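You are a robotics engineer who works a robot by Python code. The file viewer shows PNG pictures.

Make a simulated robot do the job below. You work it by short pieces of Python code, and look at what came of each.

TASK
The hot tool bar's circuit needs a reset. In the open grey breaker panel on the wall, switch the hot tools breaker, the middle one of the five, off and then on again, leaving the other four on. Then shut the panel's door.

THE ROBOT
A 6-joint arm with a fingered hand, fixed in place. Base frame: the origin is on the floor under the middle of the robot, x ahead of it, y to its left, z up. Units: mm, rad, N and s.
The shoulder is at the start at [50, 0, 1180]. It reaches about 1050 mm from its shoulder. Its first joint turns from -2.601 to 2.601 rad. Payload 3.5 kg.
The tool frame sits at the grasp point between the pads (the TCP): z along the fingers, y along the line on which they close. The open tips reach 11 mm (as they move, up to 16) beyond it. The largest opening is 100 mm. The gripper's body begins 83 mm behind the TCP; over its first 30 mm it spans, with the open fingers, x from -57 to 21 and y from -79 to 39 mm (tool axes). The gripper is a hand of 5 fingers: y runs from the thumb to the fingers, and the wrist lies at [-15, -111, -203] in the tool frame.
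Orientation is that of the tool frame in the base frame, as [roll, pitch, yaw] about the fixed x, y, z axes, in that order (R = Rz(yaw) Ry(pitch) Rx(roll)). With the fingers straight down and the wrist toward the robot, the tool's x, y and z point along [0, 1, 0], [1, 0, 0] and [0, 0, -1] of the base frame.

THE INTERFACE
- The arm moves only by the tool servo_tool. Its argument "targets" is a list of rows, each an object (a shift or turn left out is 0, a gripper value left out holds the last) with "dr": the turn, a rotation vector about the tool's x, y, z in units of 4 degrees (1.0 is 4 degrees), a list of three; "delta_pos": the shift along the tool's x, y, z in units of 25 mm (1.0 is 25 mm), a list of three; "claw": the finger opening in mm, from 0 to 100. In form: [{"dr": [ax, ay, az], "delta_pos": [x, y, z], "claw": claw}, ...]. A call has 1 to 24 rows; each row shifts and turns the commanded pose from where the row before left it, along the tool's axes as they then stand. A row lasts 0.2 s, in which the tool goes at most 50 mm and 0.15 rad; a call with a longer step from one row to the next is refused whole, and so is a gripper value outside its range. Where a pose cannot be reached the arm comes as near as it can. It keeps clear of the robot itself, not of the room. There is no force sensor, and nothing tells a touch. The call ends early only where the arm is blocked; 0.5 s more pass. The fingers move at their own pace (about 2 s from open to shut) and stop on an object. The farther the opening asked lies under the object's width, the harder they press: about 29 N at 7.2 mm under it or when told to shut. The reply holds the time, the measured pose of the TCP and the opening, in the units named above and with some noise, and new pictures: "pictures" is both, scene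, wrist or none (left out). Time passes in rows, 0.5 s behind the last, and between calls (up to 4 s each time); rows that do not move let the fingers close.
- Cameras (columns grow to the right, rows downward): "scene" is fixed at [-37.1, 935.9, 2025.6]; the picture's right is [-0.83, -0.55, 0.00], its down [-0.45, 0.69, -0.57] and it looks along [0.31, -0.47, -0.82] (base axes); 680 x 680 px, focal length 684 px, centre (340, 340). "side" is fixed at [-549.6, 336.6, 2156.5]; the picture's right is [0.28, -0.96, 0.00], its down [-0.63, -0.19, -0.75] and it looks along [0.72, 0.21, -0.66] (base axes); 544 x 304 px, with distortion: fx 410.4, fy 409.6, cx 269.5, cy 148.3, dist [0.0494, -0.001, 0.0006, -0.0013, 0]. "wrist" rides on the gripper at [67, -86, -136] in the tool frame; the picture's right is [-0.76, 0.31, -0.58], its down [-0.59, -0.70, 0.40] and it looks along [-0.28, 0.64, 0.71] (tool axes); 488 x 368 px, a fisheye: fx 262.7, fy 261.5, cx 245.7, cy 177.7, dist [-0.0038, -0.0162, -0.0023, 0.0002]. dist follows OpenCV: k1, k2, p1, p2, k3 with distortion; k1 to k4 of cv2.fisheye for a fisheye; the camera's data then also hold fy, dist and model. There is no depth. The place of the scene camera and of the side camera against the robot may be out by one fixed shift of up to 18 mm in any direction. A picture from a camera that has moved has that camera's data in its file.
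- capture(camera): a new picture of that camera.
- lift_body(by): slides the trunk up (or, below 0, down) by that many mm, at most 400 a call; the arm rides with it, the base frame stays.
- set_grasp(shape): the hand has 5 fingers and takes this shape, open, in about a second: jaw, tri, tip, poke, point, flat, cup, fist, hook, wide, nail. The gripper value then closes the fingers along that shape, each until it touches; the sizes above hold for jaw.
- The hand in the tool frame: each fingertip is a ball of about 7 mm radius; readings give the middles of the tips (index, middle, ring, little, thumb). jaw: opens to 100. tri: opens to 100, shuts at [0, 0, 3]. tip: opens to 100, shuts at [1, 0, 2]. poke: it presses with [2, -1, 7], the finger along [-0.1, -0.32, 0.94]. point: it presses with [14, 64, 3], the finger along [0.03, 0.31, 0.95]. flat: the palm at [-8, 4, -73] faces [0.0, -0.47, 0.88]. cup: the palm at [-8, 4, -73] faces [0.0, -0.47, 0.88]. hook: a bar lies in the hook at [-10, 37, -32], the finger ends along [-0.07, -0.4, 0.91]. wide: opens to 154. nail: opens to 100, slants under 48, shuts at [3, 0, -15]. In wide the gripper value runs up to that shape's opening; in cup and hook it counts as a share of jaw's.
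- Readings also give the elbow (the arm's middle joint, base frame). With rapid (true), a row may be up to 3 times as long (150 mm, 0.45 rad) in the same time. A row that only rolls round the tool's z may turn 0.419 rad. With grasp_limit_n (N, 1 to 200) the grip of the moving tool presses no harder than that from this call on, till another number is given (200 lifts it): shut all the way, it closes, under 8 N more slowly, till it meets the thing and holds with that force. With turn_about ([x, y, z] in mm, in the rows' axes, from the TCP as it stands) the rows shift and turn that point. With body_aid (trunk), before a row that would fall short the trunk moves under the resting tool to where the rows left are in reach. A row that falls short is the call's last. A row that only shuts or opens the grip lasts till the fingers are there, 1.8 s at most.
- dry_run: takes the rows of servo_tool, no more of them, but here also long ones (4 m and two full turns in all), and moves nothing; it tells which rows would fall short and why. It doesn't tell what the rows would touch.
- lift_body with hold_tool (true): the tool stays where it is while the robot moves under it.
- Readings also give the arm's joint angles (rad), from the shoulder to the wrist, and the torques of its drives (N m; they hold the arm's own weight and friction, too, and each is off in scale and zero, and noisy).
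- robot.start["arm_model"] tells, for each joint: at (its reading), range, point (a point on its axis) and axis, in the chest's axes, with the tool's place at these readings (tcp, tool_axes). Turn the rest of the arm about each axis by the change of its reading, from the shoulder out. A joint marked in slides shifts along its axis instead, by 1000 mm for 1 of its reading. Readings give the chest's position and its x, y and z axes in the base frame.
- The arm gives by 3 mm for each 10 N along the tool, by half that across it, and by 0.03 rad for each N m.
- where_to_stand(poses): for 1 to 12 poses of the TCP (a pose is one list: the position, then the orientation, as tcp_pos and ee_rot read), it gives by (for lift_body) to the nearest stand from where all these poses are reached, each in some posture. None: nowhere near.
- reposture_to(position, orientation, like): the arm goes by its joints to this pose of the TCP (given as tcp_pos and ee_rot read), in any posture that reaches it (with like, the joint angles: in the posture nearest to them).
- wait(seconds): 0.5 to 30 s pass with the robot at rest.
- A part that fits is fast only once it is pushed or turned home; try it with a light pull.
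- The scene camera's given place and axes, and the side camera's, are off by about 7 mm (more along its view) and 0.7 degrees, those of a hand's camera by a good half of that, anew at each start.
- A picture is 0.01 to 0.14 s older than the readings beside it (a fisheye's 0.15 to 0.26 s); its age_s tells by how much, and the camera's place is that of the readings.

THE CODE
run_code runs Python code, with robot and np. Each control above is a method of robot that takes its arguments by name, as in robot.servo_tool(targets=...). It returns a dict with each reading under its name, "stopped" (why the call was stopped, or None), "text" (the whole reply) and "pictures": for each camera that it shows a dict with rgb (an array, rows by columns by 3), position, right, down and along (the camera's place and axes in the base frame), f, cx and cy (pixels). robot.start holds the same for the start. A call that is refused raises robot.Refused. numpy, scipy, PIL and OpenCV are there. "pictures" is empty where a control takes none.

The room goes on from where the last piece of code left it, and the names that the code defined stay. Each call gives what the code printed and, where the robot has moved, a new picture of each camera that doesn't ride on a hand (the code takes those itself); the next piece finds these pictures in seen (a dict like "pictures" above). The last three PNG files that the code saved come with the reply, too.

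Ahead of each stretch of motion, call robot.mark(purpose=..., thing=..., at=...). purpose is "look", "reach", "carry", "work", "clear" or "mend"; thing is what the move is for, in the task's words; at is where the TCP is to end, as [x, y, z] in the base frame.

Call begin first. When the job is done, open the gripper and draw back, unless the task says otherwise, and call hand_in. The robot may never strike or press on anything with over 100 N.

Request:
begin()

```text
The code runs in /workdir/runs/start0.
clock: 0.0
tcp_pos: [496.8, 554.4, 1454.2]
ee_rot: [-3.141, 0.001, 1.572]
finger_gap: 99.7
shape: jaw
fingertips: [[6.2, 55.0, 0.7], [-10.8, 57.7, 4.6], [-28.5, 57.4, -0.2], [-42.9, 53.3, -20.9], [-0.1, -58.4, 2.8]]
joint angles: [-1.012, 2.22, 0.0, 0.314, -0.552, -1.801, 0.768]
joint torques: [0.01, 18.7, -1.84, 16.76, -0.48, 0.67, 0.14]
elbow: [343.5, 471.3, 1601.3]
trunk travel left (down, up): [-675.0, 35.0]
chest position: [0.9, 2.5, 1179.0]
chest axes: [[1.0, 0.0, -0.0003], [0.0, 1.0, -0.002], [0.0003, 0.002, 1.0]]
at 0 s; pictures: scene, side
```

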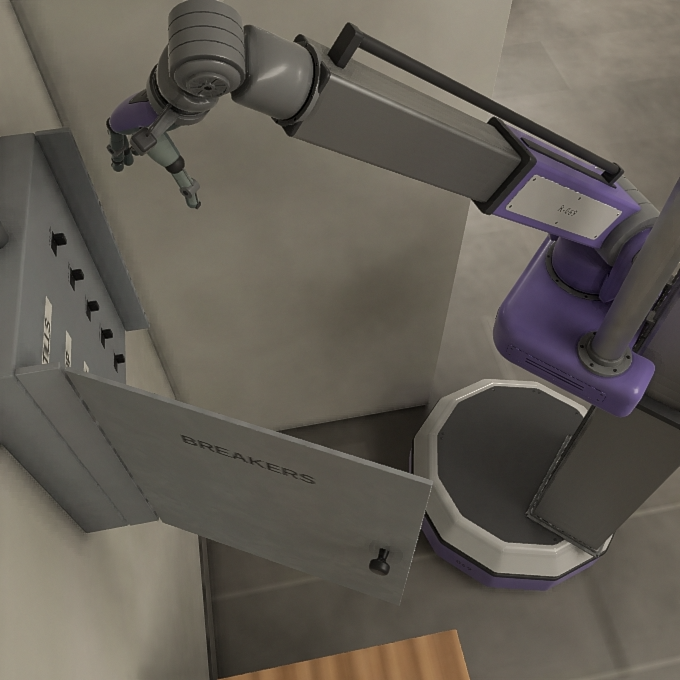

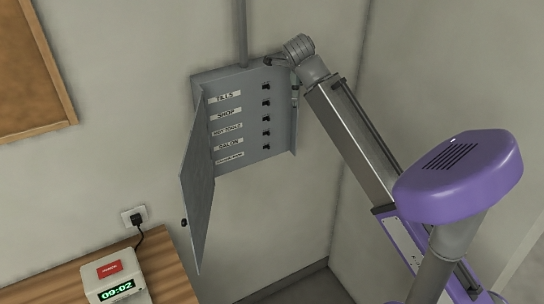

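```python
from PIL import Image
import json
s=robot.start
for k,v in s.items():
    if k!='pictures': print(k, v)
for c,p in s['pictures'].items():
    print(c,{k:v for k,v in p.items() if k!='rgb'})
w=robot.capture(camera='wrist')
print(w['text'])
for c,p in w['pictures'].items():
    print(c,{k:v for k,v in p.items() if k!='rgb'})
def save(p,name,box=None,z=2):
    im=Image.fromarray(p['rgb'] if isinstance(p,dict) else p)
    if box: im=im.crop(box)
    im=im.resize((int(im.width*z),int(im.height*z)),Image.LANCZOS); im.save(name)
save(w['pictures']['wrist'],'w.png',z=2)
save(s['pictures']['side'],'side.png',(160,30,340,290),z=5)
save(s['pictures']['scene'],'scene.png',(0,100,240,420),z=4)
```

```text
stopped None
text clock: 0.0
tcp_pos: [496.8, 554.4, 1454.2]
ee_rot: [-3.141, 0.001, 1.572]
finger_gap: 99.7
shape: jaw
fingertips: [[6.2, 55.0, 0.7], [-10.8, 57.7, 4.6], [-28.5, 57.4, -0.2], [-42.9, 53.3, -20.9], [-0.1, -58.4, 2.8]]
joint angles: [-1.012, 2.22, 0.0, 0.314, -0.552, -1.801, 0.768]
joint torques: [0.01, 18.7, -1.84, 16.76, -0.48, 0.67, 0.14]
elbow: [343.5, 471.3, 1601.3]
trunk travel left (down, up): [-675.0, 35.0]
chest position: [0.9, 2.5, 1179.0]
chest axes: [[1.0, 0.0, -0.0003], [0.0, 1.0, -0.002], [0.0003, 0.002, 1.0]]
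clock 0.0
tcp_pos [496.8, 554.4, 1454.2]
ee_rot [-3.141, 0.001, 1.572]
finger_gap 99.7
shape jaw
fingertips [[6.2, 55.0, 0.7], [-10.8, 57.7, 4.6], [-28.5, 57.4, -0.2], [-42.9, 53.3, -20.9], [-0.1, -58.4, 2.8]]
joint angles [-1.012, 2.22, 0.0, 0.314, -0.552, -1.801, 0.768]
joint torques [0.01, 18.7, -1.84, 16.76, -0.48, 0.67, 0.14]
elbow [343.5, 471.3, 1601.3]
trunk travel left (down, up) [-675.0, 35.0]
chest position [0.9, 2.5, 1179.0]
chest axes [[1.0, 0.0, -0.0003], [0.0, 1.0, -0.002], [0.0003, 0.002, 1.0]]
arm_model {'at': [-1.01299, 2.21919, 0.0, 0.31346, -0.55117, -1.80083, 0.76864], 'range': [[-2.56563, 2.56563], [0.66323, 2.40855], [0.0, 0.0], [0.0, 0.33161], [-2.86234, 2.86234], [-2.00713, 2.00713], [-3.00197, 3.00197]], 'point': [[49.7, -2.1, -129.7], [49.7, -2.3, 0.3], [201.5, 240.7, 218.3], [342.2, 465.7, 420.1], [342.2, 465.7, 420.1], [384.3, 533.2, 480.7], [423.5, 533.4, 428.8]], 'axis': [[0.0003, 0.002, -1.0], [0.8484, -0.5294, -0.0008], [0.0, 0.0, 0.0], [0.4218, 0.675, 0.6054], [0.4218, 0.675, 0.6054], [0.5552, -0.7201, 0.4162], [0.6018, 0.0025, -0.7986]], 'slides': [False, False, False, True, False, False, False], 'tcp': [495.6, 548.9, 277.8], 'tool_axes': [[0.0001, 1.0, 0.0031], [1.0, -0.0001, 0.0], [0.0, 0.0031, -1.0]]}
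scene {'position': array([ -37.1,  935.9, 2025.6]), 'right': array([-0.8349, -0.5503,  0.    ]), 'down': array([-0.4535,  0.6881, -0.5665]), 'along': array([ 0.3117, -0.473 , -0.8241]), 'f': 684.3, 'cx': 340.0, 'cy': 340.0, 'age_s': 0.125}
wrist {'position': array([ 409.6,  621. , 1590.5]), 'right': array([ 0.3063, -0.7569,  0.5772]), 'down': array([-0.7033, -0.5886, -0.3987]), 'along': array([ 0.6415, -0.2839, -0.7126]), 'f': 262.7, 'cx': 245.7, 'cy': 177.7, 'fy': 261.5, 'dist': array([-0.0038, -0.0162, -0.0023,  0.0002]), 'model': 'fisheye', 'age_s': 0.206}
side {'position': array([-549.6,  336.6, 2156.5]), 'right': array([ 0.2815, -0.9595,  0.    ]), 'down': array([-0.6317, -0.1854, -0.7527]), 'along': array([ 0.7222,  0.2119, -0.6584]), 'f': 410.4, 'cx': 269.5, 'cy': 148.3, 'fy': 409.6, 'dist': array([ 0.0494, -0.001 ,  0.0006, -0.0013,  0.    ]), 'model': 'radial', 'age_s': 0.119}
taken
wrist {'position': array([ 409.6,  621. , 1590.5]), 'right': array([ 0.3063, -0.7569,  0.5772]), 'down': array([-0.7033, -0.5886, -0.3987]), 'along': array([ 0.6415, -0.2839, -0.7126]), 'f': 262.7, 'cx': 245.7, 'cy': 177.7, 'fy': 261.5, 'dist': array([-0.0038, -0.0162, -0.0023,  0.0002]), 'model': 'fisheye', 'age_s': 0.206}
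at 0 s; pictures: w.png, side.png, scene.png
```

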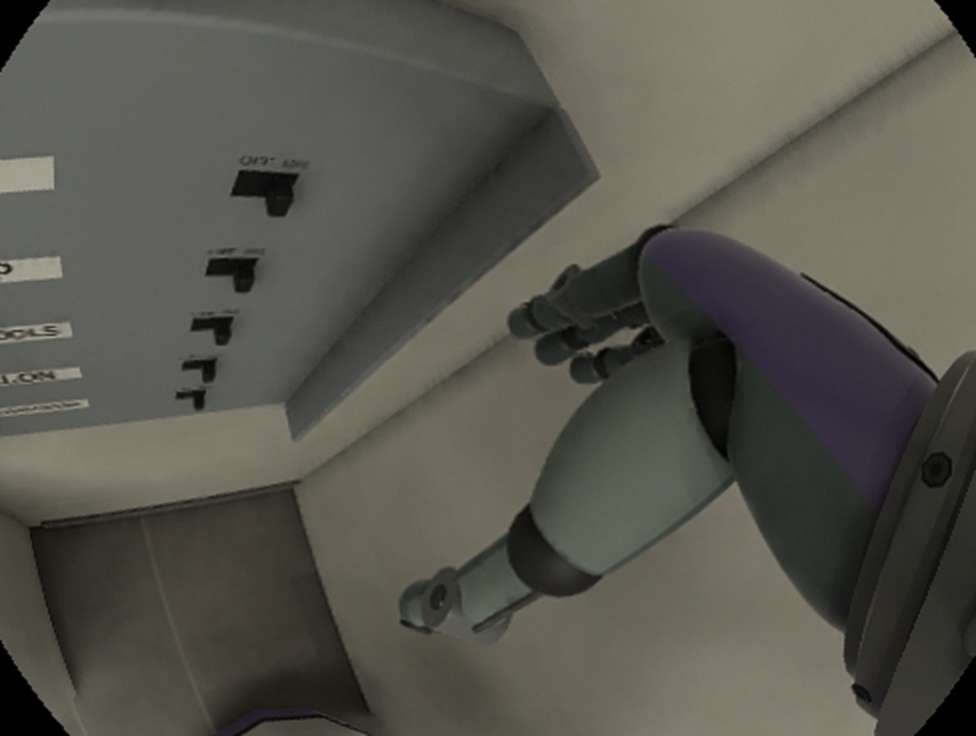

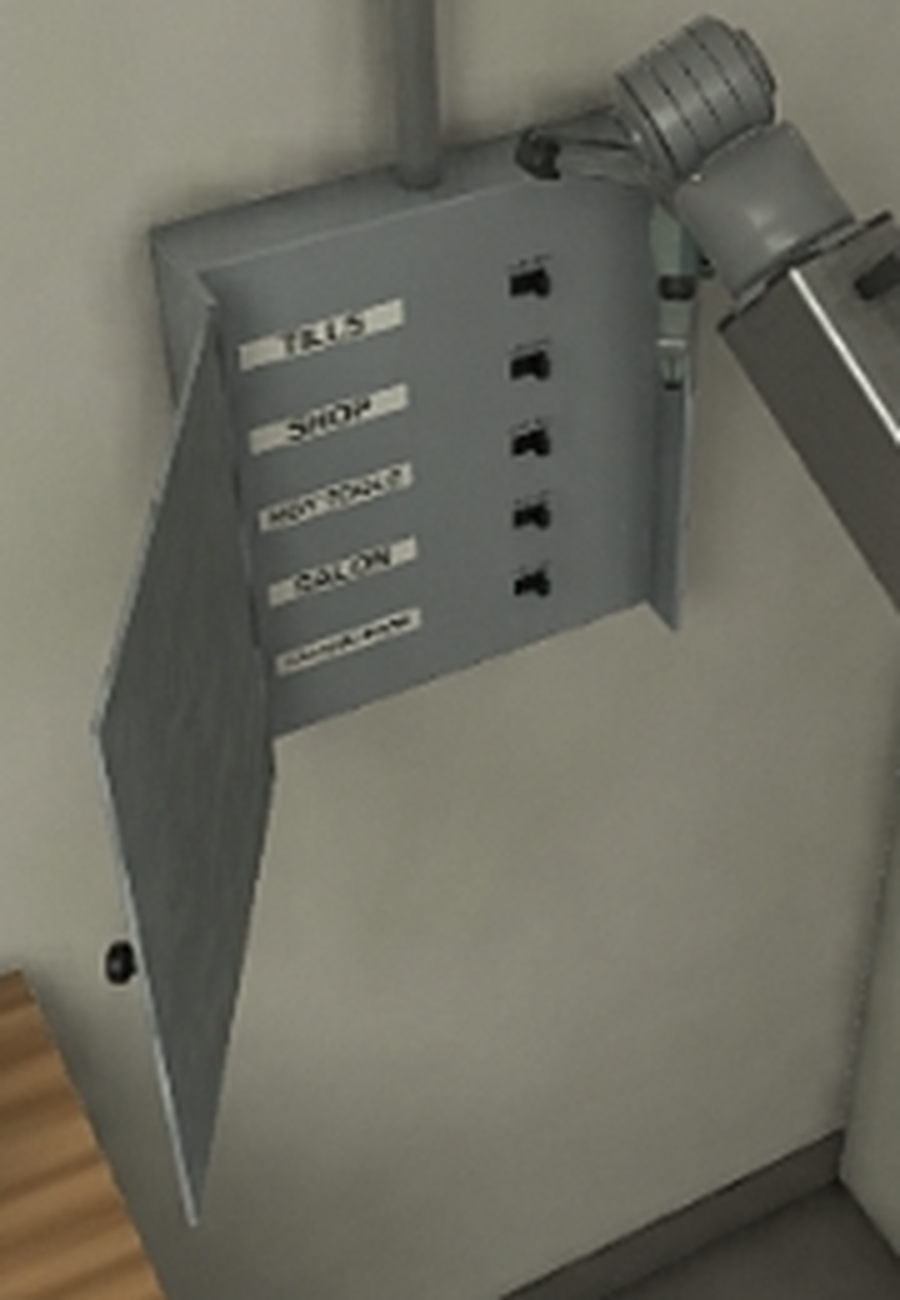

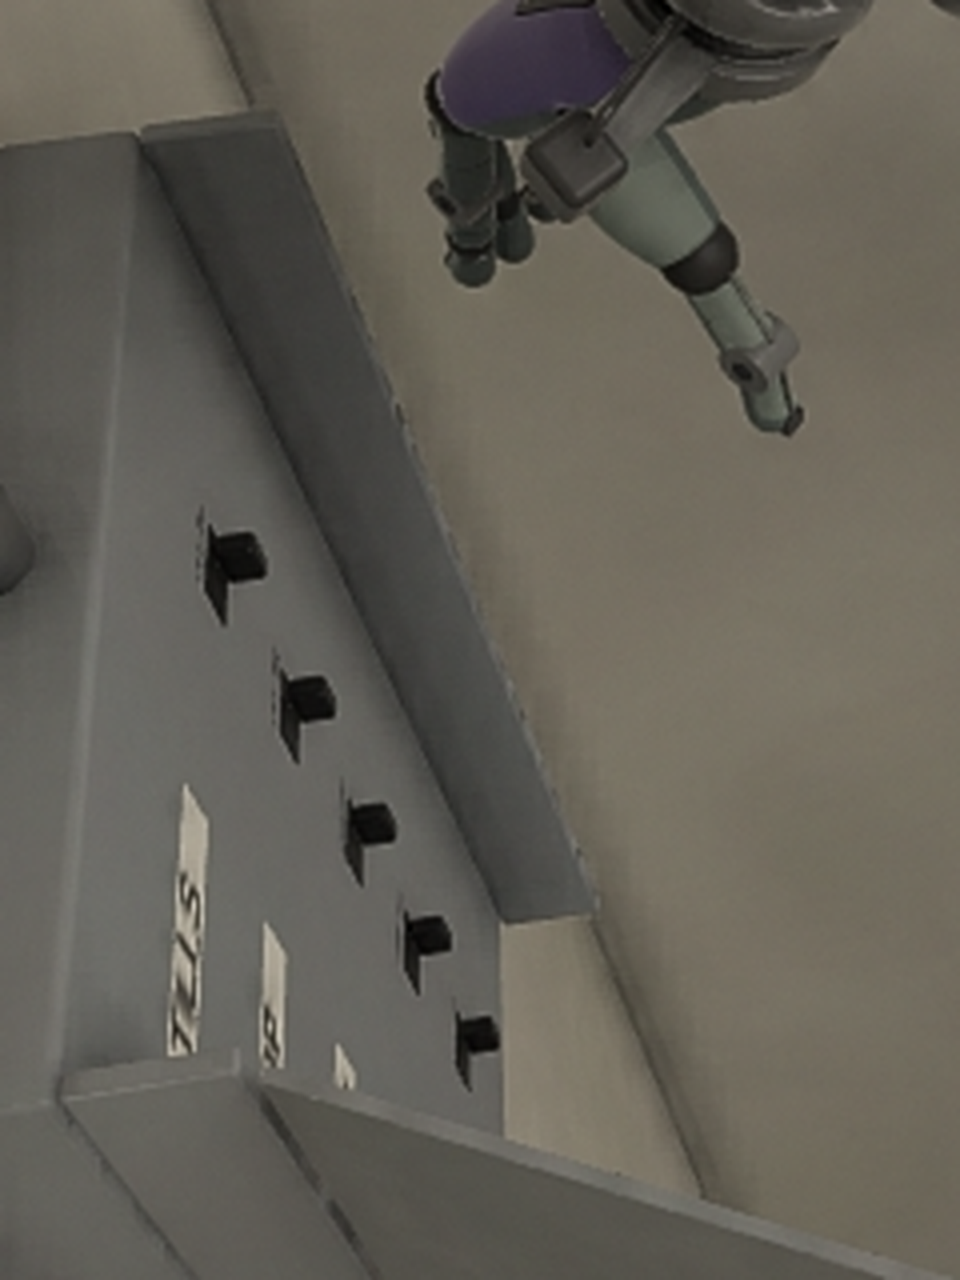

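```python
import cv2
from scipy.spatial.transform import Rotation as Rot
from scipy.optimize import least_squares
from PIL import ImageDraw
def ray(p,uv):
    fx=p['f'];fy=p.get('fy',fx)
    K=np.array([[fx,0,p['cx']],[0,fy,p['cy']],[0,0,1.]])
    pt=np.array([[uv]],float)
    m=p.get('model')
    if m=='fisheye': x,y=cv2.fisheye.undistortPoints(pt,K,np.array(p['dist'],float))[0,0]
    elif m: x,y=cv2.undistortPoints(pt,K,np.array(p['dist'],float))[0,0]
    else: x,y=(uv[0]-p['cx'])/fx,(uv[1]-p['cy'])/fy
    d=x*np.array(p['right'])+y*np.array(p['down'])+np.array(p['along'])
    return np.array(p['position'],float),d/np.linalg.norm(d)
def proj(p,X):
    X=np.atleast_2d(np.array(X,float))-p['position']
    c=X@np.array([p['right'],p['down'],p['along']]).T
    fx=p['f'];fy=p.get('fy',fx); m=p.get('model')
    if m=='fisheye':
        r=np.hypot(c[:,0],c[:,1]); th=np.arctan2(r,c[:,2]); k=p['dist']
        td=th*(1+k[0]*th**2+k[1]*th**4+k[2]*th**6+k[3]*th**8)
        x=c[:,0]/r*td;y=c[:,1]/r*td
    else:
        x=c[:,0]/c[:,2];y=c[:,1]/c[:,2]
        if m:
            k1,k2,p1,p2,k3=p['dist']; r2=x*x+y*y; g=1+k1*r2+k2*r2**2+k3*r2**3
            x,y=x*g+2*p1*x*y+p2*(r2+2*x*x), y*g+p1*(r2+2*y*y)+2*p2*x*y
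    return np.c_[fx*x+p['cx'],fy*y+p['cy']]
def tri(obs):
    A=np.zeros((3,3));b=np.zeros(3)
    rs=[ray(p,uv) for p,uv in obs]
    for o,d in rs:
        M=np.eye(3)-np.outer(d,d);A+=M;b+=M@o
    X=np.linalg.solve(A,b)
    return X,[float(np.linalg.norm(np.cross(X-o,d))) for o,d in rs]
def zoom(p,box,z,name,step=10,gain=1.0,pts=None):
    a=np.clip(p['rgb'].astype(float)*gain,0,255).astype(np.uint8)
    im=Image.fromarray(a).crop(box); im=im.resize((im.width*z,im.height*z),Image.BICUBIC)
    d=ImageDraw.Draw(im)
    for x in range((box[0]//step+1)*step,box[2],step):
        X=(x-box[0]+.5)*z; d.line([X,0,X,8],fill='yellow'); d.text((X+2,8),str(x),fill='yellow')
    for y in range((box[1]//step+1)*step,box[3],step):
        Y=(y-box[1]+.5)*z; d.line([0,Y,8,Y],fill='yellow'); d.text((10,Y-5),str(y),fill='yellow')
    if pts is not None:
        for u,v in pts:
            X=(u-box[0]+.5)*z;Y=(v-box[1]+.5)*z; d.ellipse([X-2,Y-2,X+2,Y+2],fill='red')
    im.save(name); return im
S0=s['pictures']['scene'];D0=s['pictures']['side'];W0=w['pictures']['wrist']
zoom(W0,(75,65,175,215),8,'a.png',gain=1.8)
zoom(S0,(35,215,140,385),7,'b.png',gain=1.8)
zoom(D0,(240,70,310,170),12,'c.png',gain=1.8)
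```

```text
at 0 s; pictures: a.png, b.png, c.png
```

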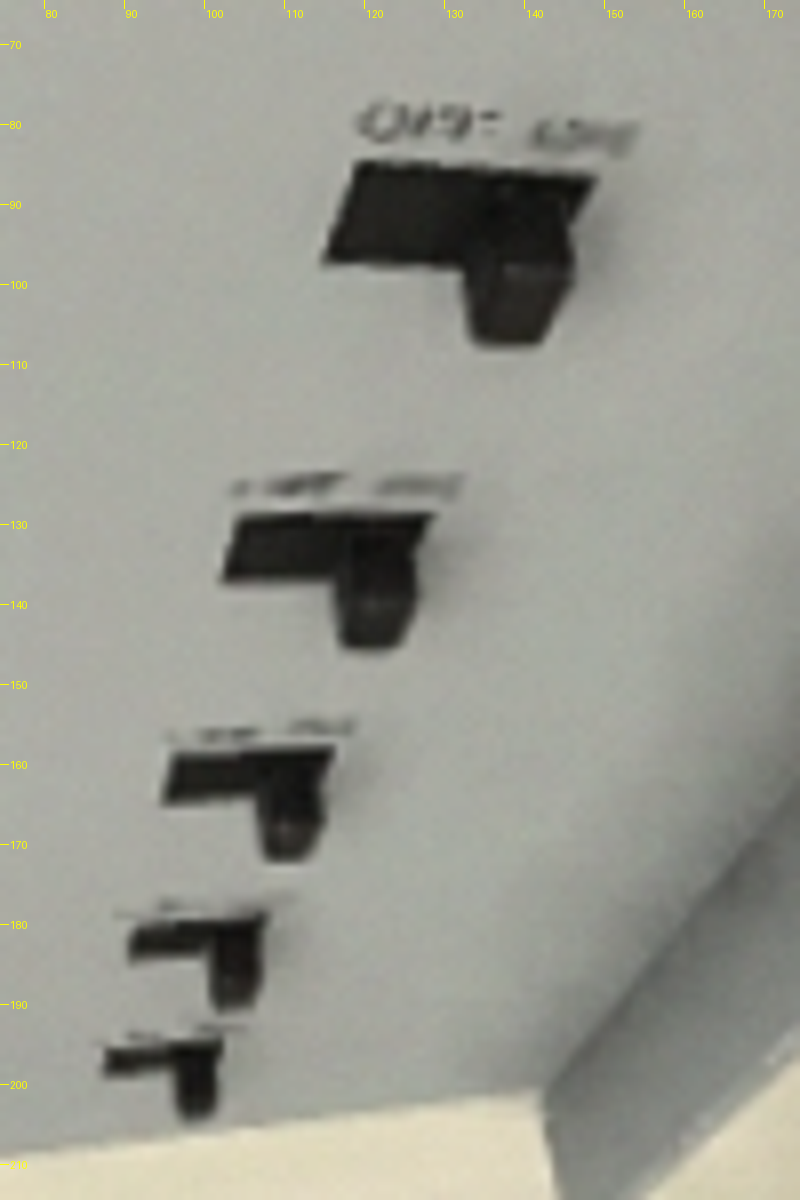

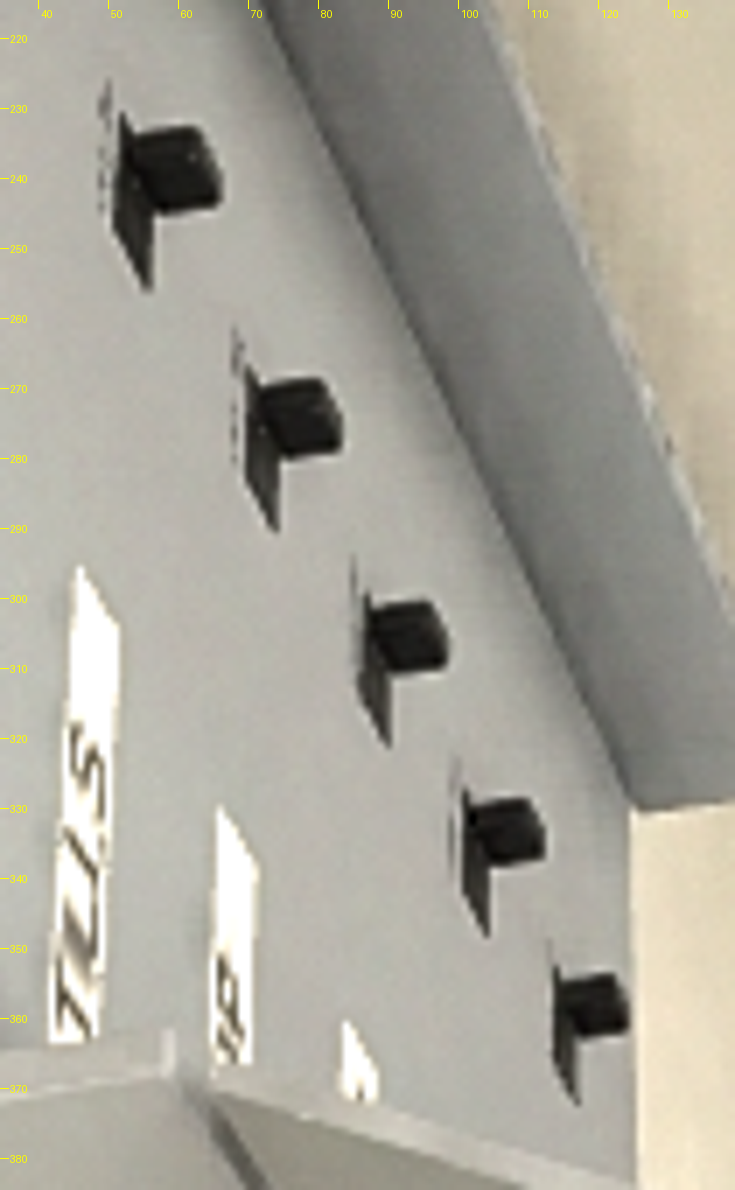

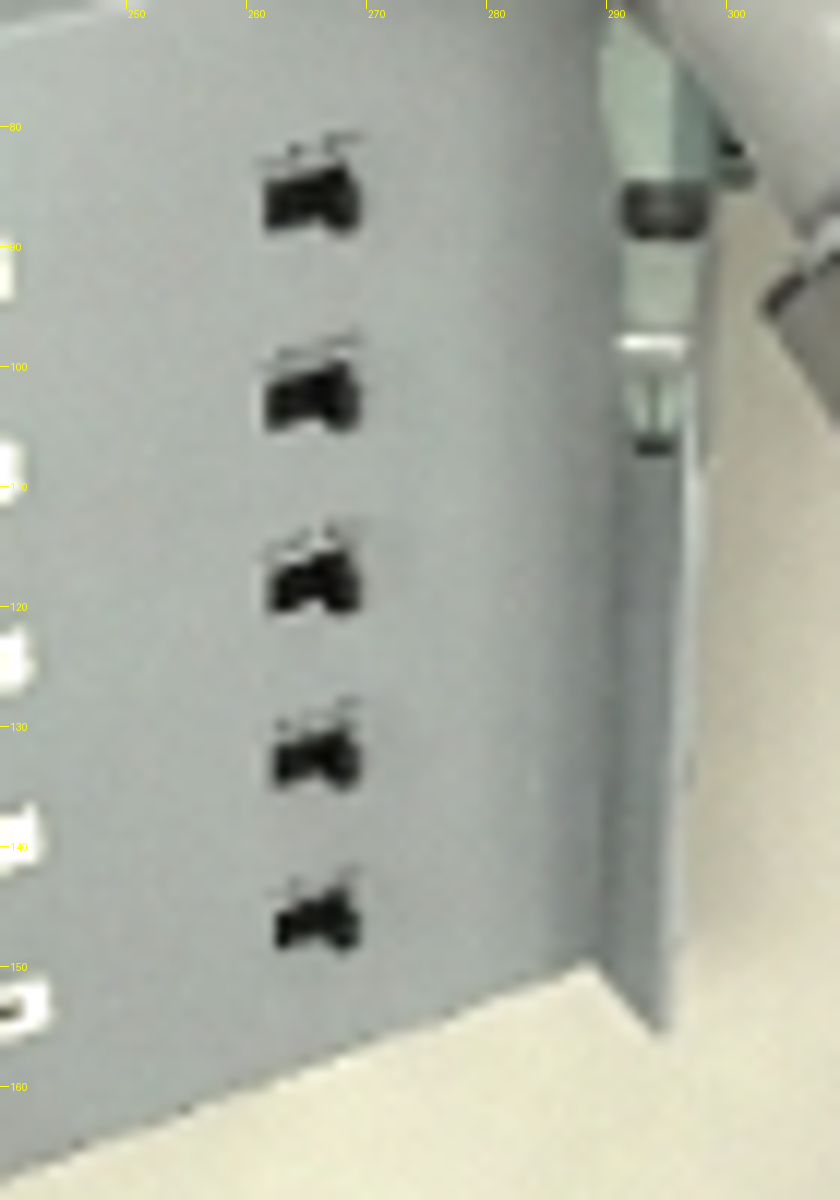

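```python
def zz(x0,y0,z): return lambda X,Y:(x0+X/z-.5,y0+Y/z-.5)
a=zz(75,65,8);b=zz(35,215,7);c=zz(240,70,12)
wa=zz(0,0,2);sb=zz(0,100,4);dc=zz(160,30,5)
P={}
Wp=[[(356,160),(598,176),(322,264)],[(238,514),(434,512),(221,582)],[(172,753),(336,746),(162,804)],[(134,927),(268,913),(128,960)],[(107,1048),(223,1039),(103,1078)]]
Sp=[[(112,228),(121,110),(151,295)],[(244,475),(247,365),(278,536)],[(358,690),(365,592),(390,750)],[(461,885),(463,790),(489,940)],[(553,1060),(555,965),(580,1107)]]
Dp=[[(263,183),(350,163),(264,234)],[(264,385),(350,362),(266,434)],[(267,570),(350,549),(270,617)],[(272,748),(352,728),(274,791)],[(274,910),(352,886),(276,952)]]
for i in range(5):
    for j,n in enumerate(['TL','TR','BL']):
        P[f's{i}{n}']=dict(W=a(*Wp[i][j]),S=b(*Sp[i][j]),D=c(*Dp[i][j]))
P['flTopOut']=dict(W=wa(599,177),S=sb(277,116))
P['flBotOut']=dict(W=wa(296,441),S=sb(597,910),D=c(662,1035))
P['flBotIn']=dict(W=wa(285,403),S=sb(501,922),D=c(592,962))
P['tip0']=dict(W=a(520,300),S=b(208,168))
P['tip1']=dict(W=a(378,622),S=b(332,420))
P['tip2']=dict(W=a(290,838),S=b(438,637))
P['doorTopFree']=dict(S=(431,483),D=dc(97,735))
P['doorBotFree']=dict(S=(400,604),D=dc(194,1225))
P['doorTopHinge']=dict(S=sb(255,1080),D=dc(213,305))
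P['doorBotHinge']=dict(S=(161,521),D=dc(272,770))
P['knob']=dict(S=(380,566),D=dc(120,962))
P['boxTopLeftFront']=dict(S=sb(60,1098),D=dc(198,272))
C=dict(W=W0,S=S0,D=D0)
for k,o in P.items():
    X,e=tri([(C[c_],uv) for c_,uv in o.items()]); 
    out=f'{k:16s} {X.round(1)} {np.round(e,1)}'
    if len(o)==3:
        out+=f"  WS {tri([(C[q],o[q]) for q in 'WS'])[0].round(0)} SD {tri([(C[q],o[q]) for q in 'SD'])[0].round(0)} WD {tri([(C[q],o[q]) for q in 'WD'])[0].round(0)}"
    print(out)
zoom(S0,(0,340,460,640),2,'a.png',step=20,gain=1.5)
zoom(S0,(90,0,270,230),5,'b.png',gain=1.5)
```

```text
s0TL             [ 528.   679.1 1446. ] [6.5 2.5 5.1]  WS [ 525.  679. 1452.] SD [ 525.  678. 1444.] WD [ 557.  691. 1421.]
s0TR             [ 544.2  660.7 1446.8] [6.8 2.3 6. ]  WS [ 538.  662. 1457.] SD [ 544.  659. 1443.] WD [ 589.  675. 1410.]
s0BL             [ 528.5  679.  1429.6] [7.3 3.4 5.1]  WS [ 526.  679. 1437.] SD [ 524.  678. 1429.] WD [ 556.  691. 1405.]
s1TL             [ 530.8  679.9 1379.7] [8.7 5.1 6.1]  WS [ 527.  680. 1390.] SD [ 524.  678. 1380.] WD [ 555.  691. 1355.]
s1TR             [ 548.5  661.6 1379.5] [9.  4.8 6.2]  WS [ 541.  663. 1393.] SD [ 544.  659. 1379.] WD [ 578.  673. 1351.]
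s1BL             [ 531.7  679.9 1362.4] [9.5 5.9 6. ]  WS [ 527.  680. 1373.] SD [ 524.  677. 1364.] WD [ 556.  691. 1337.]
s2TL             [ 532.7  680.3 1314.5] [9.9 6.9 6.3]  WS [ 528.  680. 1328.] SD [ 524.  677. 1317.] WD [ 553.  691. 1290.]
s2TR             [ 550.9  661.9 1312.4] [10.5  7.   5.8]  WS [ 544.  663. 1328.] SD [ 542.  658. 1315.] WD [ 575.  672. 1286.]
s2BL             [ 533.5  680.2 1296. ] [10.3  7.4  5.4]  WS [ 529.  680. 1309.] SD [ 524.  677. 1300.] WD [ 553.  690. 1273.]
s3TL             [ 534.4  680.2 1247.5] [10.6  8.1  6.1]  WS [ 529.  681. 1263.] SD [ 524.  676. 1252.] WD [ 552.  690. 1224.]
s3TR             [ 553.1  662.3 1244.8] [11.5  8.3  5.9]  WS [ 545.  664. 1264.] SD [ 544.  658. 1249.] WD [ 574.  672. 1219.]
s3BL             [ 535.2  680.4 1229.3] [11.2  8.6  5.2]  WS [ 531.  681. 1243.] SD [ 524.  676. 1235.] WD [ 553.  690. 1207.]
s4TL             [ 535.   680.7 1183. ] [11.6  9.2  5.6]  WS [ 530.  681. 1199.] SD [ 523.  676. 1190.] WD [ 552.  691. 1160.]
s4TR             [ 552.5  662.4 1182.1] [11.9  9.   5. ]  WS [ 546.  664. 1200.] SD [ 542.  658. 1188.] WD [ 570.  671. 1159.]
s4BL             [ 534.9  680.4 1165.3] [11.8  9.5  4.9]  WS [ 530.  681. 1180.] SD [ 523.  676. 1173.] WD [ 551.  690. 1143.]
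flTopOut         [ 563.8  580.2 1523.2] [5.2 5.2]
flBotOut         [ 592.3  570.9 1107.4] [12.5 10.9  3.8]  WS [ 583.  575. 1129.] SD [ 578.  567. 1119.] WD [ 611.  577. 1084.]
flBotIn          [ 615.2  599.9 1114.2] [13.1 10.7  5.5]  WS [ 602.  605. 1143.] SD [ 602.  595. 1123.] WD [ 638.  608. 1085.]
tip0             [ 526.4  659.7 1448.9] [4.4 4.4]
tip1             [ 530.   660.1 1383.7] [6.7 6.7]
tip2             [ 532.2  660.7 1319.3] [8. 8.]
doorTopFree      [  20.3  713.8 1502.6] [1.7 1.7]
doorBotFree      [  17.3  712.6 1110.8] [1.7 1.7]
doorTopHinge     [ 348.1  800.7 1507.6] [0.6 0.6]
doorBotHinge     [ 341.6  799.5 1131. ] [2.2 2.2]
knob             [  41.2  740.5 1308.7] [2.4 2.4]
boxTopLeftFront  [ 385.   826.8 1502.4] [0.7 0.7]
at 0 s; pictures: a.png, b.png
```

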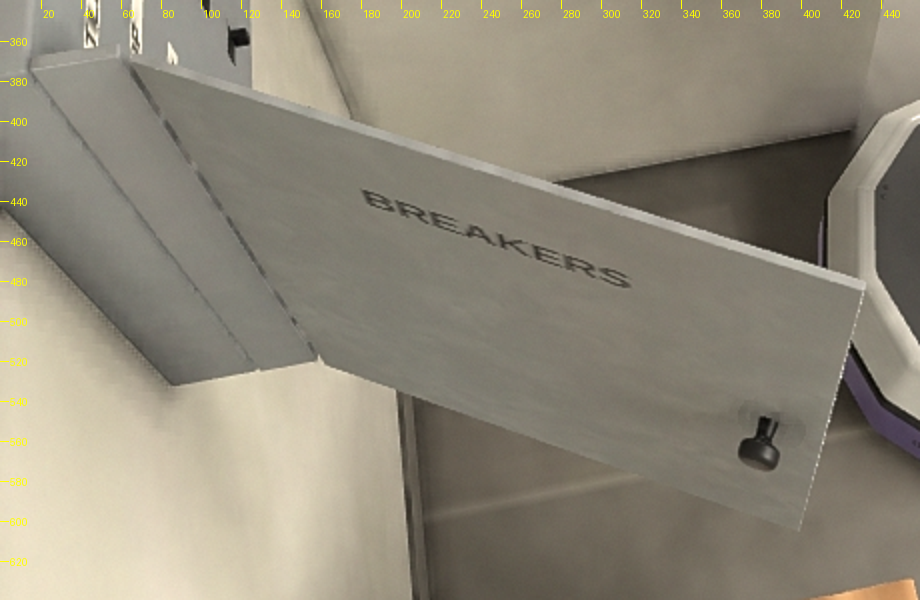

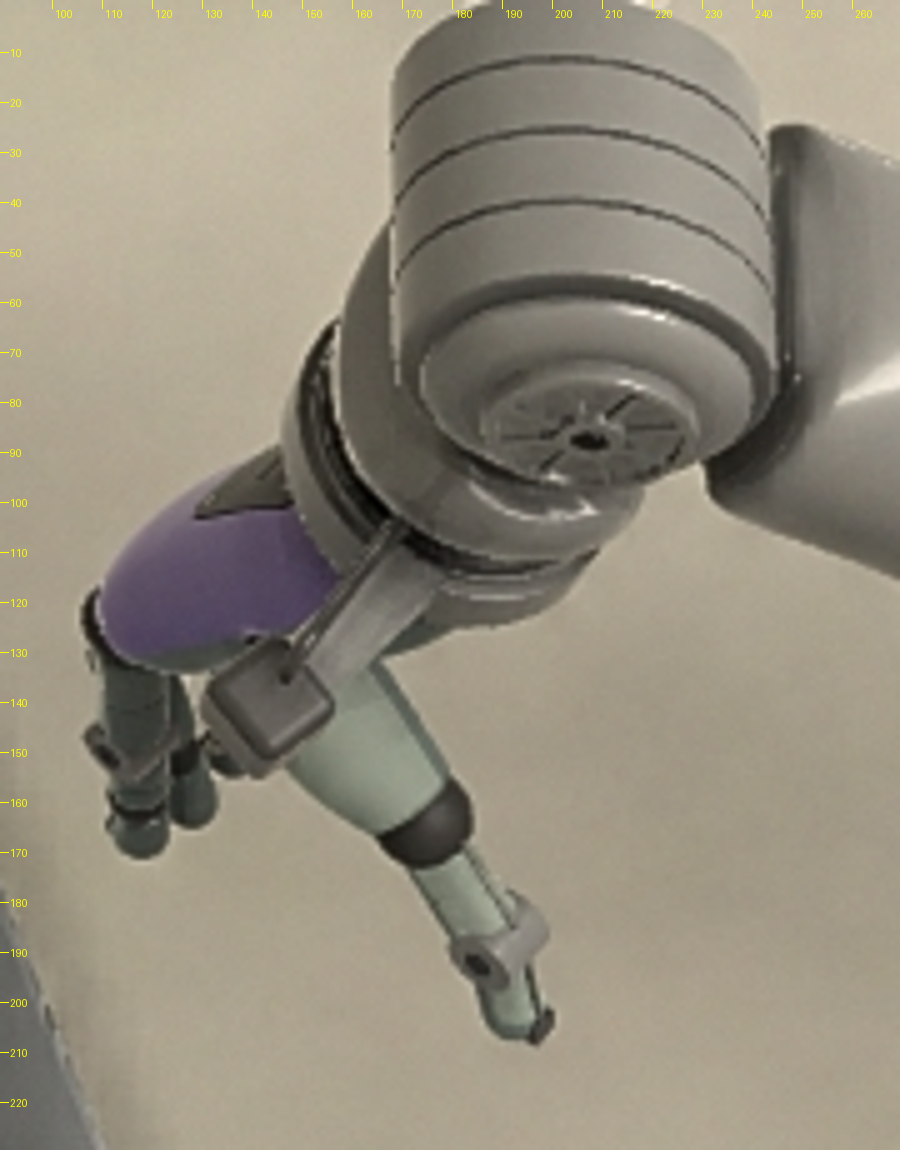

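```python
def pose(r): return np.array(r['tcp_pos'],float),Rot.from_euler('xyz',r['ee_rot']).as_matrix()
p0,R0=pose(s)
tips0=p0+np.array(s['fingertips'])@R0.T
zoom(W0,(190,130,350,330),6,'a.png',gain=1.8,pts=proj(W0,tips0))
zoom(S0,(90,120,220,220),7,'b.png',gain=1.5,pts=proj(S0,tips0))
zoom(D0,(255,25,335,125),10,'c.png',gain=1.5,pts=proj(D0,np.vstack([tips0,W0['position']])))
print(proj(W0,tips0),proj(S0,tips0),proj(D0,tips0),proj(S0,W0['position']),proj(D0,W0['position']))
```

```text
[[258.587469   165.21162999]
 [271.93780185 177.44617495]
 [290.87582699 187.82196056]
 [320.05809521 192.12248182]
 [209.18193469 307.22374127]] [[105.60391725 174.67116197]
 [114.69994432 168.34430565]
 [123.87963634 157.30255209]
 [130.14735178 138.61540377]
 [180.46159082 209.43725669]] [[299.39146762  82.95211424]
 [304.74017385  84.36495891]
 [310.27947932  83.95463211]
 [314.97609086  79.63447992]
 [292.74418926 103.51478977]] [[128.74745366 157.19165944]] [[268.42998472  63.50498779]]
at 0 s; pictures: a.png, b.png, c.png
```

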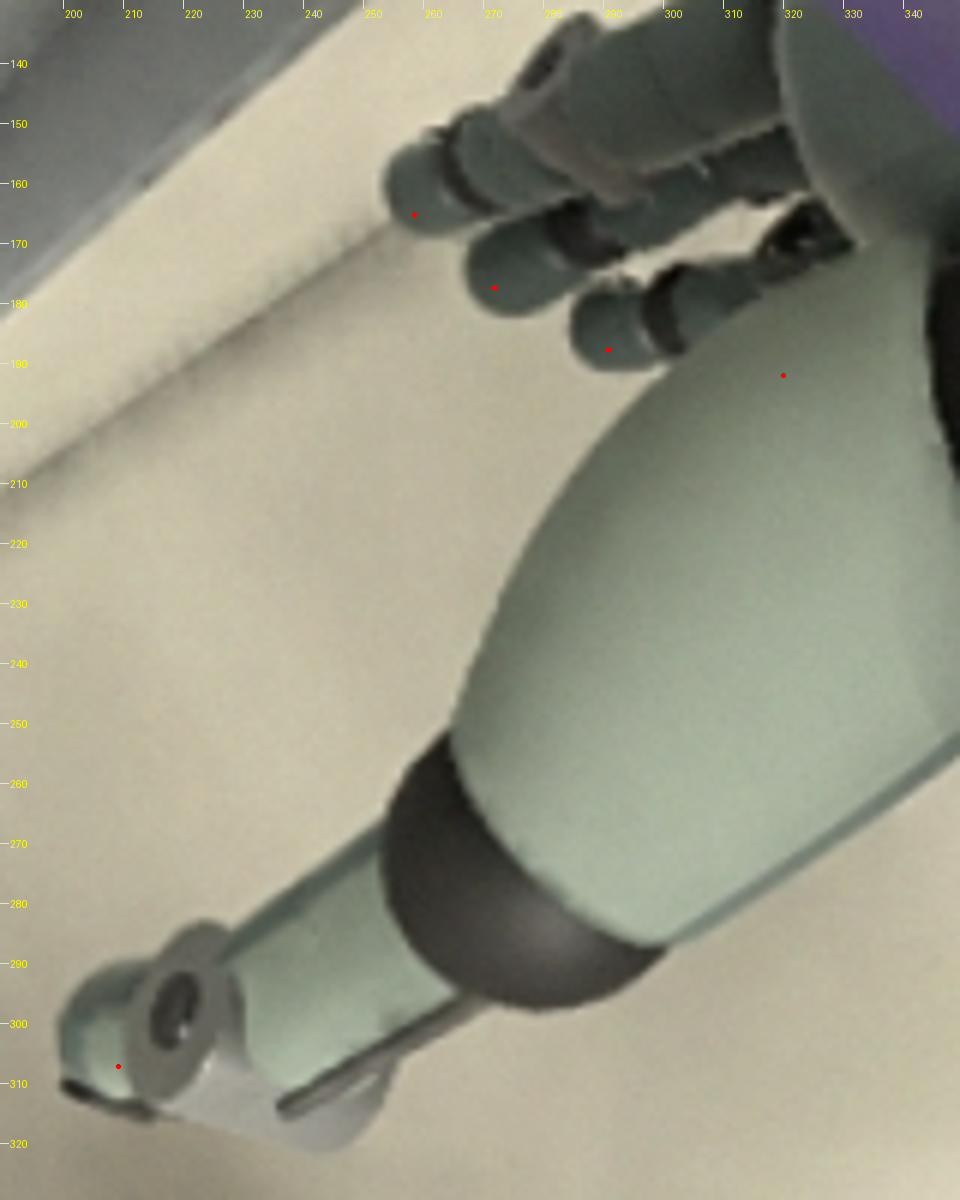

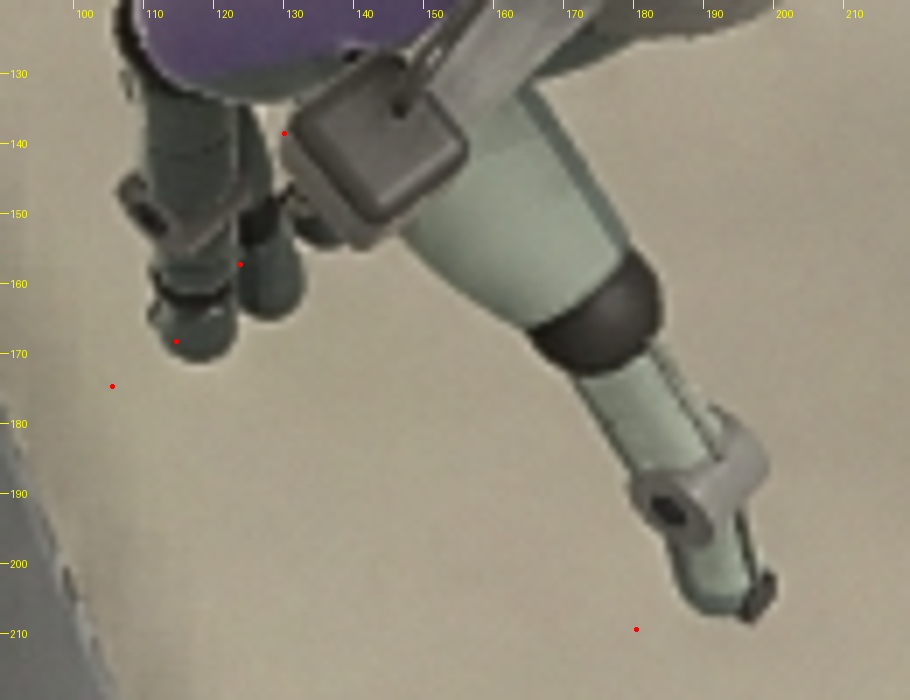

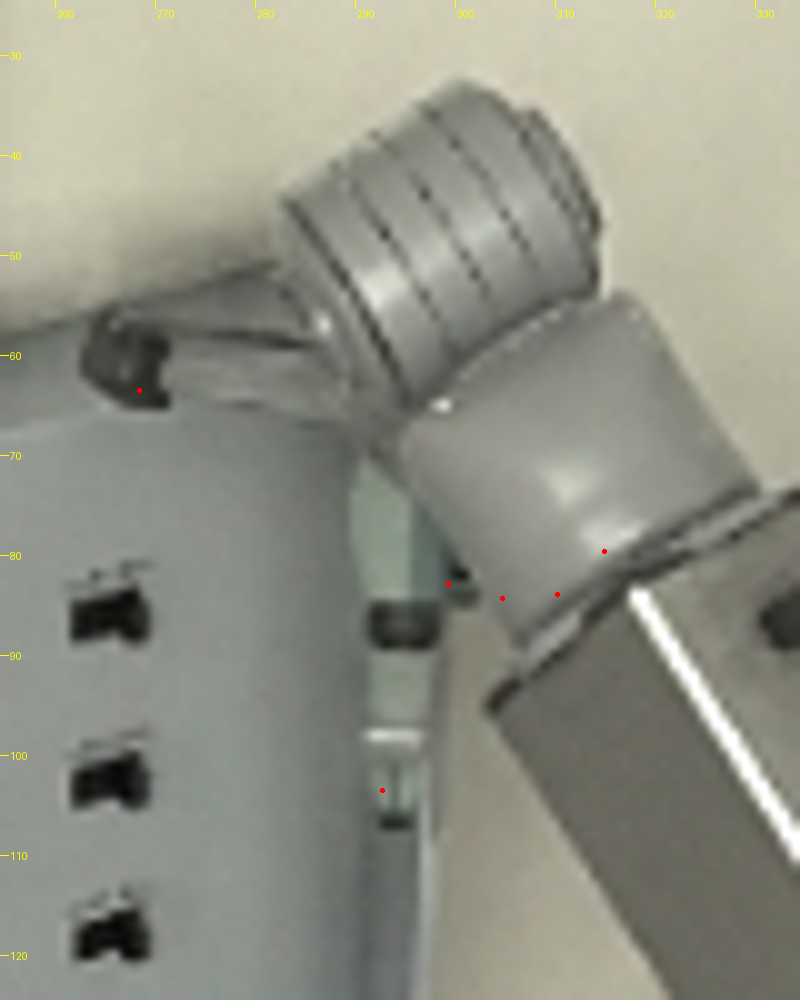

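```python
def corr(p,x):
    # x: shift (camera axes) + rotvec (camera axes)
    A=np.array([p['right'],p['down'],p['along']],float).T
    U,_,Vt=np.linalg.svd(A);A=U@Vt
    A2=A@Rot.from_rotvec(x[3:6]).as_matrix()
    q=dict(p);q['position']=np.array(p['position'])+A@x[:3];q['right'],q['down'],q['along']=A2.T
    return q
wz=zz(190,130,6);sz=zz(90,120,7);dz=zz(255,25,10)
known=[('W',W0,tips0[0],wz(432,190)),('W',W0,tips0[1],wz(513,268)),('W',W0,tips0[2],wz(616,325)),('W',W0,tips0[4],wz(118,1022)),
('S',S0,tips0[0],sz(198,324)),('S',S0,tips0[1],sz(269,286)),('S',S0,tips0[2],sz(328,215)),('S',S0,tips0[4],sz(718,577)),
('D',D0,tips0[4],dz(395,795)),('D',D0,tips0[0],dz(455,585))]
obs=[] # (cam key, picture, name, uv)
for k,o in P.items():
    for c_,uv in o.items(): obs.append((c_,C[c_],k,uv))
def panel_axes(yaw): 
    n=np.array([np.cos(yaw),np.sin(yaw),0]); r=np.array([np.sin(yaw),-np.cos(yaw),0]); return r,n,np.array([0,0,1.])
def fit(obs,known,verbose=True):
    names=sorted({o[2] for o in obs if not(o[2][0]=='s' and o[2][1].isdigit())})
    X0=[tri([(o[1],o[3]) for o in obs if o[2]==n])[0] for n in names]
    x0=np.r_[np.zeros(18),535,668,1310,np.radians(43.5),65,26,16,np.ravel(X0)]
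    ci=dict(W=0,S=6,D=12)
    def pts(x):
        O=x[18:21];r,n,u=panel_axes(x[21]);pit,wd,h=x[22:25]
        Q={nm:x[25+3*i:28+3*i] for i,nm in enumerate(names)}
        for i in range(5):
            cc=O+u*pit*(2-i)
            Q[f's{i}TL']=cc-r*wd/2+u*h/2;Q[f's{i}TR']=cc+r*wd/2+u*h/2;Q[f's{i}BL']=cc-r*wd/2-u*h/2;Q[f's{i}BR']=cc+r*wd/2-u*h/2
        return Q
    def res(x):
        Q=pts(x);e=[]
        cache={}
        def cam(c_,p):
            if id(p) not in cache: cache[id(p)]=corr(p,x[ci[c_]:ci[c_]+6])
            return cache[id(p)]
        for c_,p,nm,uv in obs: e+=list((proj(cam(c_,p),Q[nm])[0]-uv)/(0.5 if nm[0]=='s' else 0.9))
        for c_,p,X,uv in known: e+=list((proj(cam(c_,p),X)[0]-uv)/1.0)
        e+=list(x[0:3]/3)+list(x[3:6]/0.006)
        e+=list(x[6:9]/10)+list(x[9:12]/0.01)+list(x[12:15]/10)+list(x[15:18]/0.01)
        r,n,u=panel_axes(x[21])
        e+=list((Q['flTopOut']-Q['flBotOut'])[:2]/1.)+list((Q['doorTopFree']-Q['doorBotFree'])[:2]/1.)+list((Q['doorTopHinge']-Q['doorBotHinge'])[:2]/2.)
        e+=[(Q['flBotIn']-x[18:21])@n/1.5,(Q['boxTopLeftFront']-x[18:21])@n/2.,(Q['flBotIn']-Q['flBotOut'])[2]/1.,(Q['doorTopFree']-Q['doorTopHinge'])[2]/1.5,(Q['doorBotFree']-Q['doorBotHinge'])[2]/2.]
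        return np.array(e)
    sol=least_squares(res,x0,x_scale='jac',loss='soft_l1')
    x=sol.x;Q=pts(x)
    cov=np.linalg.inv(sol.jac.T@sol.jac)
    if verbose:
        np.set_printoptions(suppress=True,linewidth=160)
        print('rms',np.sqrt(np.mean(sol.fun**2)),'max',np.abs(sol.fun).max())
        for c_ in 'WSD': print(c_,x[ci[c_]:ci[c_]+3].round(1),np.degrees(x[ci[c_]+3:ci[c_]+6]).round(2))
        print('O',x[18:21].round(1),'yaw',np.degrees(x[21]).round(2),x[22:25].round(1),'sd',np.sqrt(np.diag(cov))[18:25].round(3))
        A=np.array(panel_axes(x[21]))
        for nm in names: print(f'{nm:16s}',Q[nm].round(1),'panel',(A@(Q[nm]-x[18:21])).round(1))
    return x,Q,sol
xf,Q,sol=fit(obs,known)
```

```text
rms 0.649592054794691 max 4.287339505129227
W [-2.4  3.4 -1. ] [ 0.    0.25 -0.66]
S [-1.8  4.8 -1. ] [-0.25 -0.7  -0.44]
D [ 0.7  1.2 -1. ] [ 0.12 -0.15 -0.3 ]
O [ 551.3  678.5 1292.3] yaw 44.83 [65.4 25.8 17.1] sd [1.954 0.907 2.736 0.011 0.56  0.387 0.465]
boxTopLeftFront  [ 392.2  839.4 1493.3] panel [-226.3    0.6  201.1]
doorBotFree      [  24.3  720.2 1095.1] panel [-401.1 -344.4 -197.2]
doorBotHinge     [ 357.4  811.9 1095.4] panel [-231.3  -43.5 -196.9]
doorTopFree      [  24.9  720.1 1495.5] panel [-400.6 -344.   203.2]
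doorTopHinge     [ 357.4  811.8 1495.5] panel [-231.3  -43.6  203.2]
flBotIn          [ 625.5  605.3 1099.6] panel [ 104.3    1.  -192.7]
flBotOut         [ 598.8  576.1 1099.4] panel [ 106.1  -38.5 -192.9]
flTopOut         [ 598.7  575.5 1499.9] panel [106.5 -39.  207.6]
knob             [  47.2  747.5 1297.5] panel [-404.3 -308.9    5.2]
tip0             [ 546.7  666.4 1424.2] panel [  5.4 -11.8 132. ]
tip1             [ 547.6  666.3 1357.1] panel [  6.  -11.2  64.8]
tip2             [ 547.2  666.5 1292.5] panel [  5.6 -11.4   0.2]
at 0 s; pictures: none, as the robot has not moved
```

```python
O=xf[18:21];r_,n_,u_=panel_axes(xf[21]);PA=np.array([r_,n_,u_])
def pan(X): return (np.array(X)-O)@PA.T
def base(v): return O+np.array(v,float)@PA
Sc=corr(S0,xf[6:12]);Dc=corr(D0,xf[12:18]);Wc=corr(W0,xf[0:6])
def onz(p,uv,z):
    o,d=ray(p,uv);return o+d*(z-o[2])/d[2]
for nm,p,uv in [('corner side',Dc,(329,266)),('corner wrist',Wc,(148,245)),('wall2 scene a',Sc,(280,431)),('wall2 scene b',Sc,(425,406)),('wall1 scene',Sc,(215,660)),('wall2 wrist',Wc,(184,355))]:
    X=onz(p,uv,0);print(nm,X.round(),pan(X).round())
print('start',pan(p0).round(),pan(tips0).round())
print(np.argsort(-np.abs(sol.fun))[:6],np.sort(np.abs(sol.fun))[::-1][:6],2*len(obs),2*len(known))
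am=s['arm_model']
def fk(q,chest=np.array(s['chest position']),cax=np.array(s['chest axes'])):
    T=np.eye(4)
    for i in range(7):
        a_=np.array(am['axis'][i],float);d=q[i]-am['at'][i];M=np.eye(4)
        if np.linalg.norm(a_)<.5: continue
        a_/=np.linalg.norm(a_)
        if am['slides'][i]: M[:3,3]=a_*1000*d
        else:
            Rr=Rot.from_rotvec(a_*d).as_matrix();pt=np.array(am['point'][i]);M[:3,:3]=Rr;M[:3,3]=pt-Rr@pt
        T=T@M
    p=T[:3,:3]@am['tcp']+T[:3,3];R=T[:3,:3]@np.array(am['tool_axes']).T
    return chest+cax.T@p,cax.T@R
def ik(p,R,q0):
    idx=[0,1,3,4,5,6]
    def f(v):
        q=np.zeros(7);q[idx]=v;pp,RR=fk(q)
        return np.r_[(pp-p)/200,Rot.from_matrix(R.T@RR).as_rotvec()]
    so=least_squares(f,np.array(q0)[idx]);q=np.zeros(7);q[idx]=so.x;return q
print(fk(s['joint angles']))
def Rdown(az):  # tool z level at azimuth az, tool x down
    z=np.array([np.cos(az),np.sin(az),0]);x=np.array([0,0,-1.]);return np.c_[x,np.cross(z,x),z]
def rows_of(pc,Rc,path):
    rows=[]
    for p,R,cl in path:
        row=dict(delta_pos=list(map(float,Rc.T@(p-pc)/25)),dr=list(map(float,np.degrees(Rot.from_matrix(Rc.T@R).as_rotvec())/4)))
        if cl is not None: row['claw']=float(cl)
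        rows.append(row);pc,Rc=p,R
    return rows
def ease(N,k=3):
    v=np.minimum(1,np.minimum((np.arange(N)+1)/k,(N-np.arange(N))/k));return np.cumsum(v)/v.sum()
R1=Rdown(xf[21]);p1=base([5,-75,0])
rv=Rot.from_matrix(R0.T@R1).as_rotvec()
path=[]
for t in ease(21):
    p=p0+(p1-p0)*t-n_*35*np.sin(np.pi*t)
    path.append((p,R0@Rot.from_rotvec(rv*t).as_matrix(),max(34,100-110*t)))
box=np.array([[x,y,z] for x in(-58,24) for y in(-79,67) for z in(-127,11)]+[[67,-86,-136],[-15,-111,-203]],float)
q=s['joint angles']
for p,R,cl in path:
    q=ik(p,R,q);B=pan(p+box@R.T)
    print(q.round(2),pan(p).round(),'max n',B[:,1].max().round(),'r',B[:,0].min().round(),B[:,0].max().round())
print(robot.dry_run(targets=rows_of(p0,R0,path))['text'])
```

```text
corner side [895. 390.   0.] [  446.    40. -1292.]
corner wrist [895. 390.   0.] [  447.    41. -1292.]
wall2 scene a [706. 216.   0.] [  437.  -217. -1292.]
wall2 scene b [ 358. -131.    0.] [  438.  -708. -1292.]
wall1 scene [436. 866.   0.] [ -214.    51. -1292.]
wall2 wrist [ 367. -128.    0.] [  442.  -700. -1292.]
start [  50. -126.  162.] [[  84.  -83.  161.]
 [  98.  -93.  157.]
 [ 110. -105.  162.]
 [ 118. -118.  183.]
 [   9. -168.  159.]]
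[133 167 129  57  39 148] [4.28733951 1.93323605 1.81828048 1.70977551 1.69628223 1.69592899] 142 20
(array([ 497.32860894,  551.51325352, 1456.4864462 ]), array([[ 0.00115147,  0.99999922,  0.00056911],
       [ 1.00000569, -0.00115141,  0.00095691],
       [ 0.00095757,  0.00056831, -1.00000623]]))
[-1.02  2.21  0.    0.31 -0.57 -1.77  0.74] [  49. -127.  159.] max n -62.0 r -63.0 137.0
[-1.04  2.21  0.    0.29 -0.61 -1.72  0.69] [  47. -129.  153.] max n -62.0 r -71.0 135.0
[-1.06  2.2   0.    0.27 -0.65 -1.63  0.61] [  45. -132.  145.] max n -63.0 r -81.0 131.0
[-1.08  2.19  0.    0.24 -0.69 -1.54  0.53] [  43. -135.  136.] max n -64.0 r -88.0 125.0
[-1.1   2.17  0.    0.22 -0.73 -1.44  0.45] [  40. -137.  128.] max n -65.0 r -92.0 118.0
[-1.11  2.16  0.    0.19 -0.75 -1.34  0.37] [  38. -138.  119.] max n -67.0 r -94.0 109.0
[-1.11  2.14  0.    0.17 -0.76 -1.24  0.3 ] [  36. -139.  111.] max n -69.0 r -93.0 99.0
[-1.12  2.12  0.    0.15 -0.77 -1.13  0.22] [  33. -139.  102.] max n -71.0 r -88.0 91.0
[-1.11  2.09  0.    0.13 -0.77 -1.02  0.13] [  31. -139.   94.] max n -72.0 r -82.0 97.0
[-1.1   2.07  0.    0.11 -0.75 -0.9   0.03] [  28. -137.   85.] max n -74.0 r -74.0 103.0
[-1.09  2.04  0.    0.09 -0.71 -0.78 -0.08] [  26. -134.   77.] max n -75.0 r -83.0 107.0
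[-1.06  2.01  0.    0.07 -0.65 -0.65 -0.22] [  24. -130.   68.] max n -75.0 r -90.0 110.0
[-1.04  1.98  0.    0.06 -0.54 -0.53 -0.4 ] [  21. -126.   60.] max n -73.0 r -95.0 112.0
[-1.01  1.95  0.    0.05 -0.36 -0.43 -0.65] [  19. -120.   51.] max n -71.0 r -97.0 112.0
[-0.97  1.92  0.    0.05 -0.05 -0.35 -1.02] [  17. -114.   43.] max n -69.0 r -97.0 111.0
[-0.94  1.89  0.    0.05  0.36 -0.32 -1.52] [  14. -107.   34.] max n -67.0 r -94.0 108.0
[-0.9   1.86  0.    0.06  0.76 -0.35 -2.  ] [  12. -100.   26.] max n -66.0 r -89.0 104.0
[-0.87  1.84  0.    0.06  1.03 -0.44 -2.35] [ 10. -92.  17.] max n -65.0 r -82.0 99.0
[-0.83  1.82  0.    0.08  1.19 -0.54 -2.59] [  7. -83.   9.] max n -64.0 r -73.0 100.0
[-0.81  1.8   0.    0.08  1.25 -0.62 -2.71] [  6. -78.   3.] max n -64.0 r -66.0 111.0
[-0.8   1.8   0.    0.09  1.27 -0.66 -2.77] [  5. -75.   0.] max n -64.0 r -62.0 116.0
every row is in reach
fingertips at the last pose, as now bent (base frame): [[462.0, 660.0, 1288.0], [463.0, 664.0, 1305.0], [461.0, 661.0, 1322.0], [448.0, 644.0, 1337.0], [544.0, 582.0, 1294.0]]
at 0 s; pictures: scene, side
```

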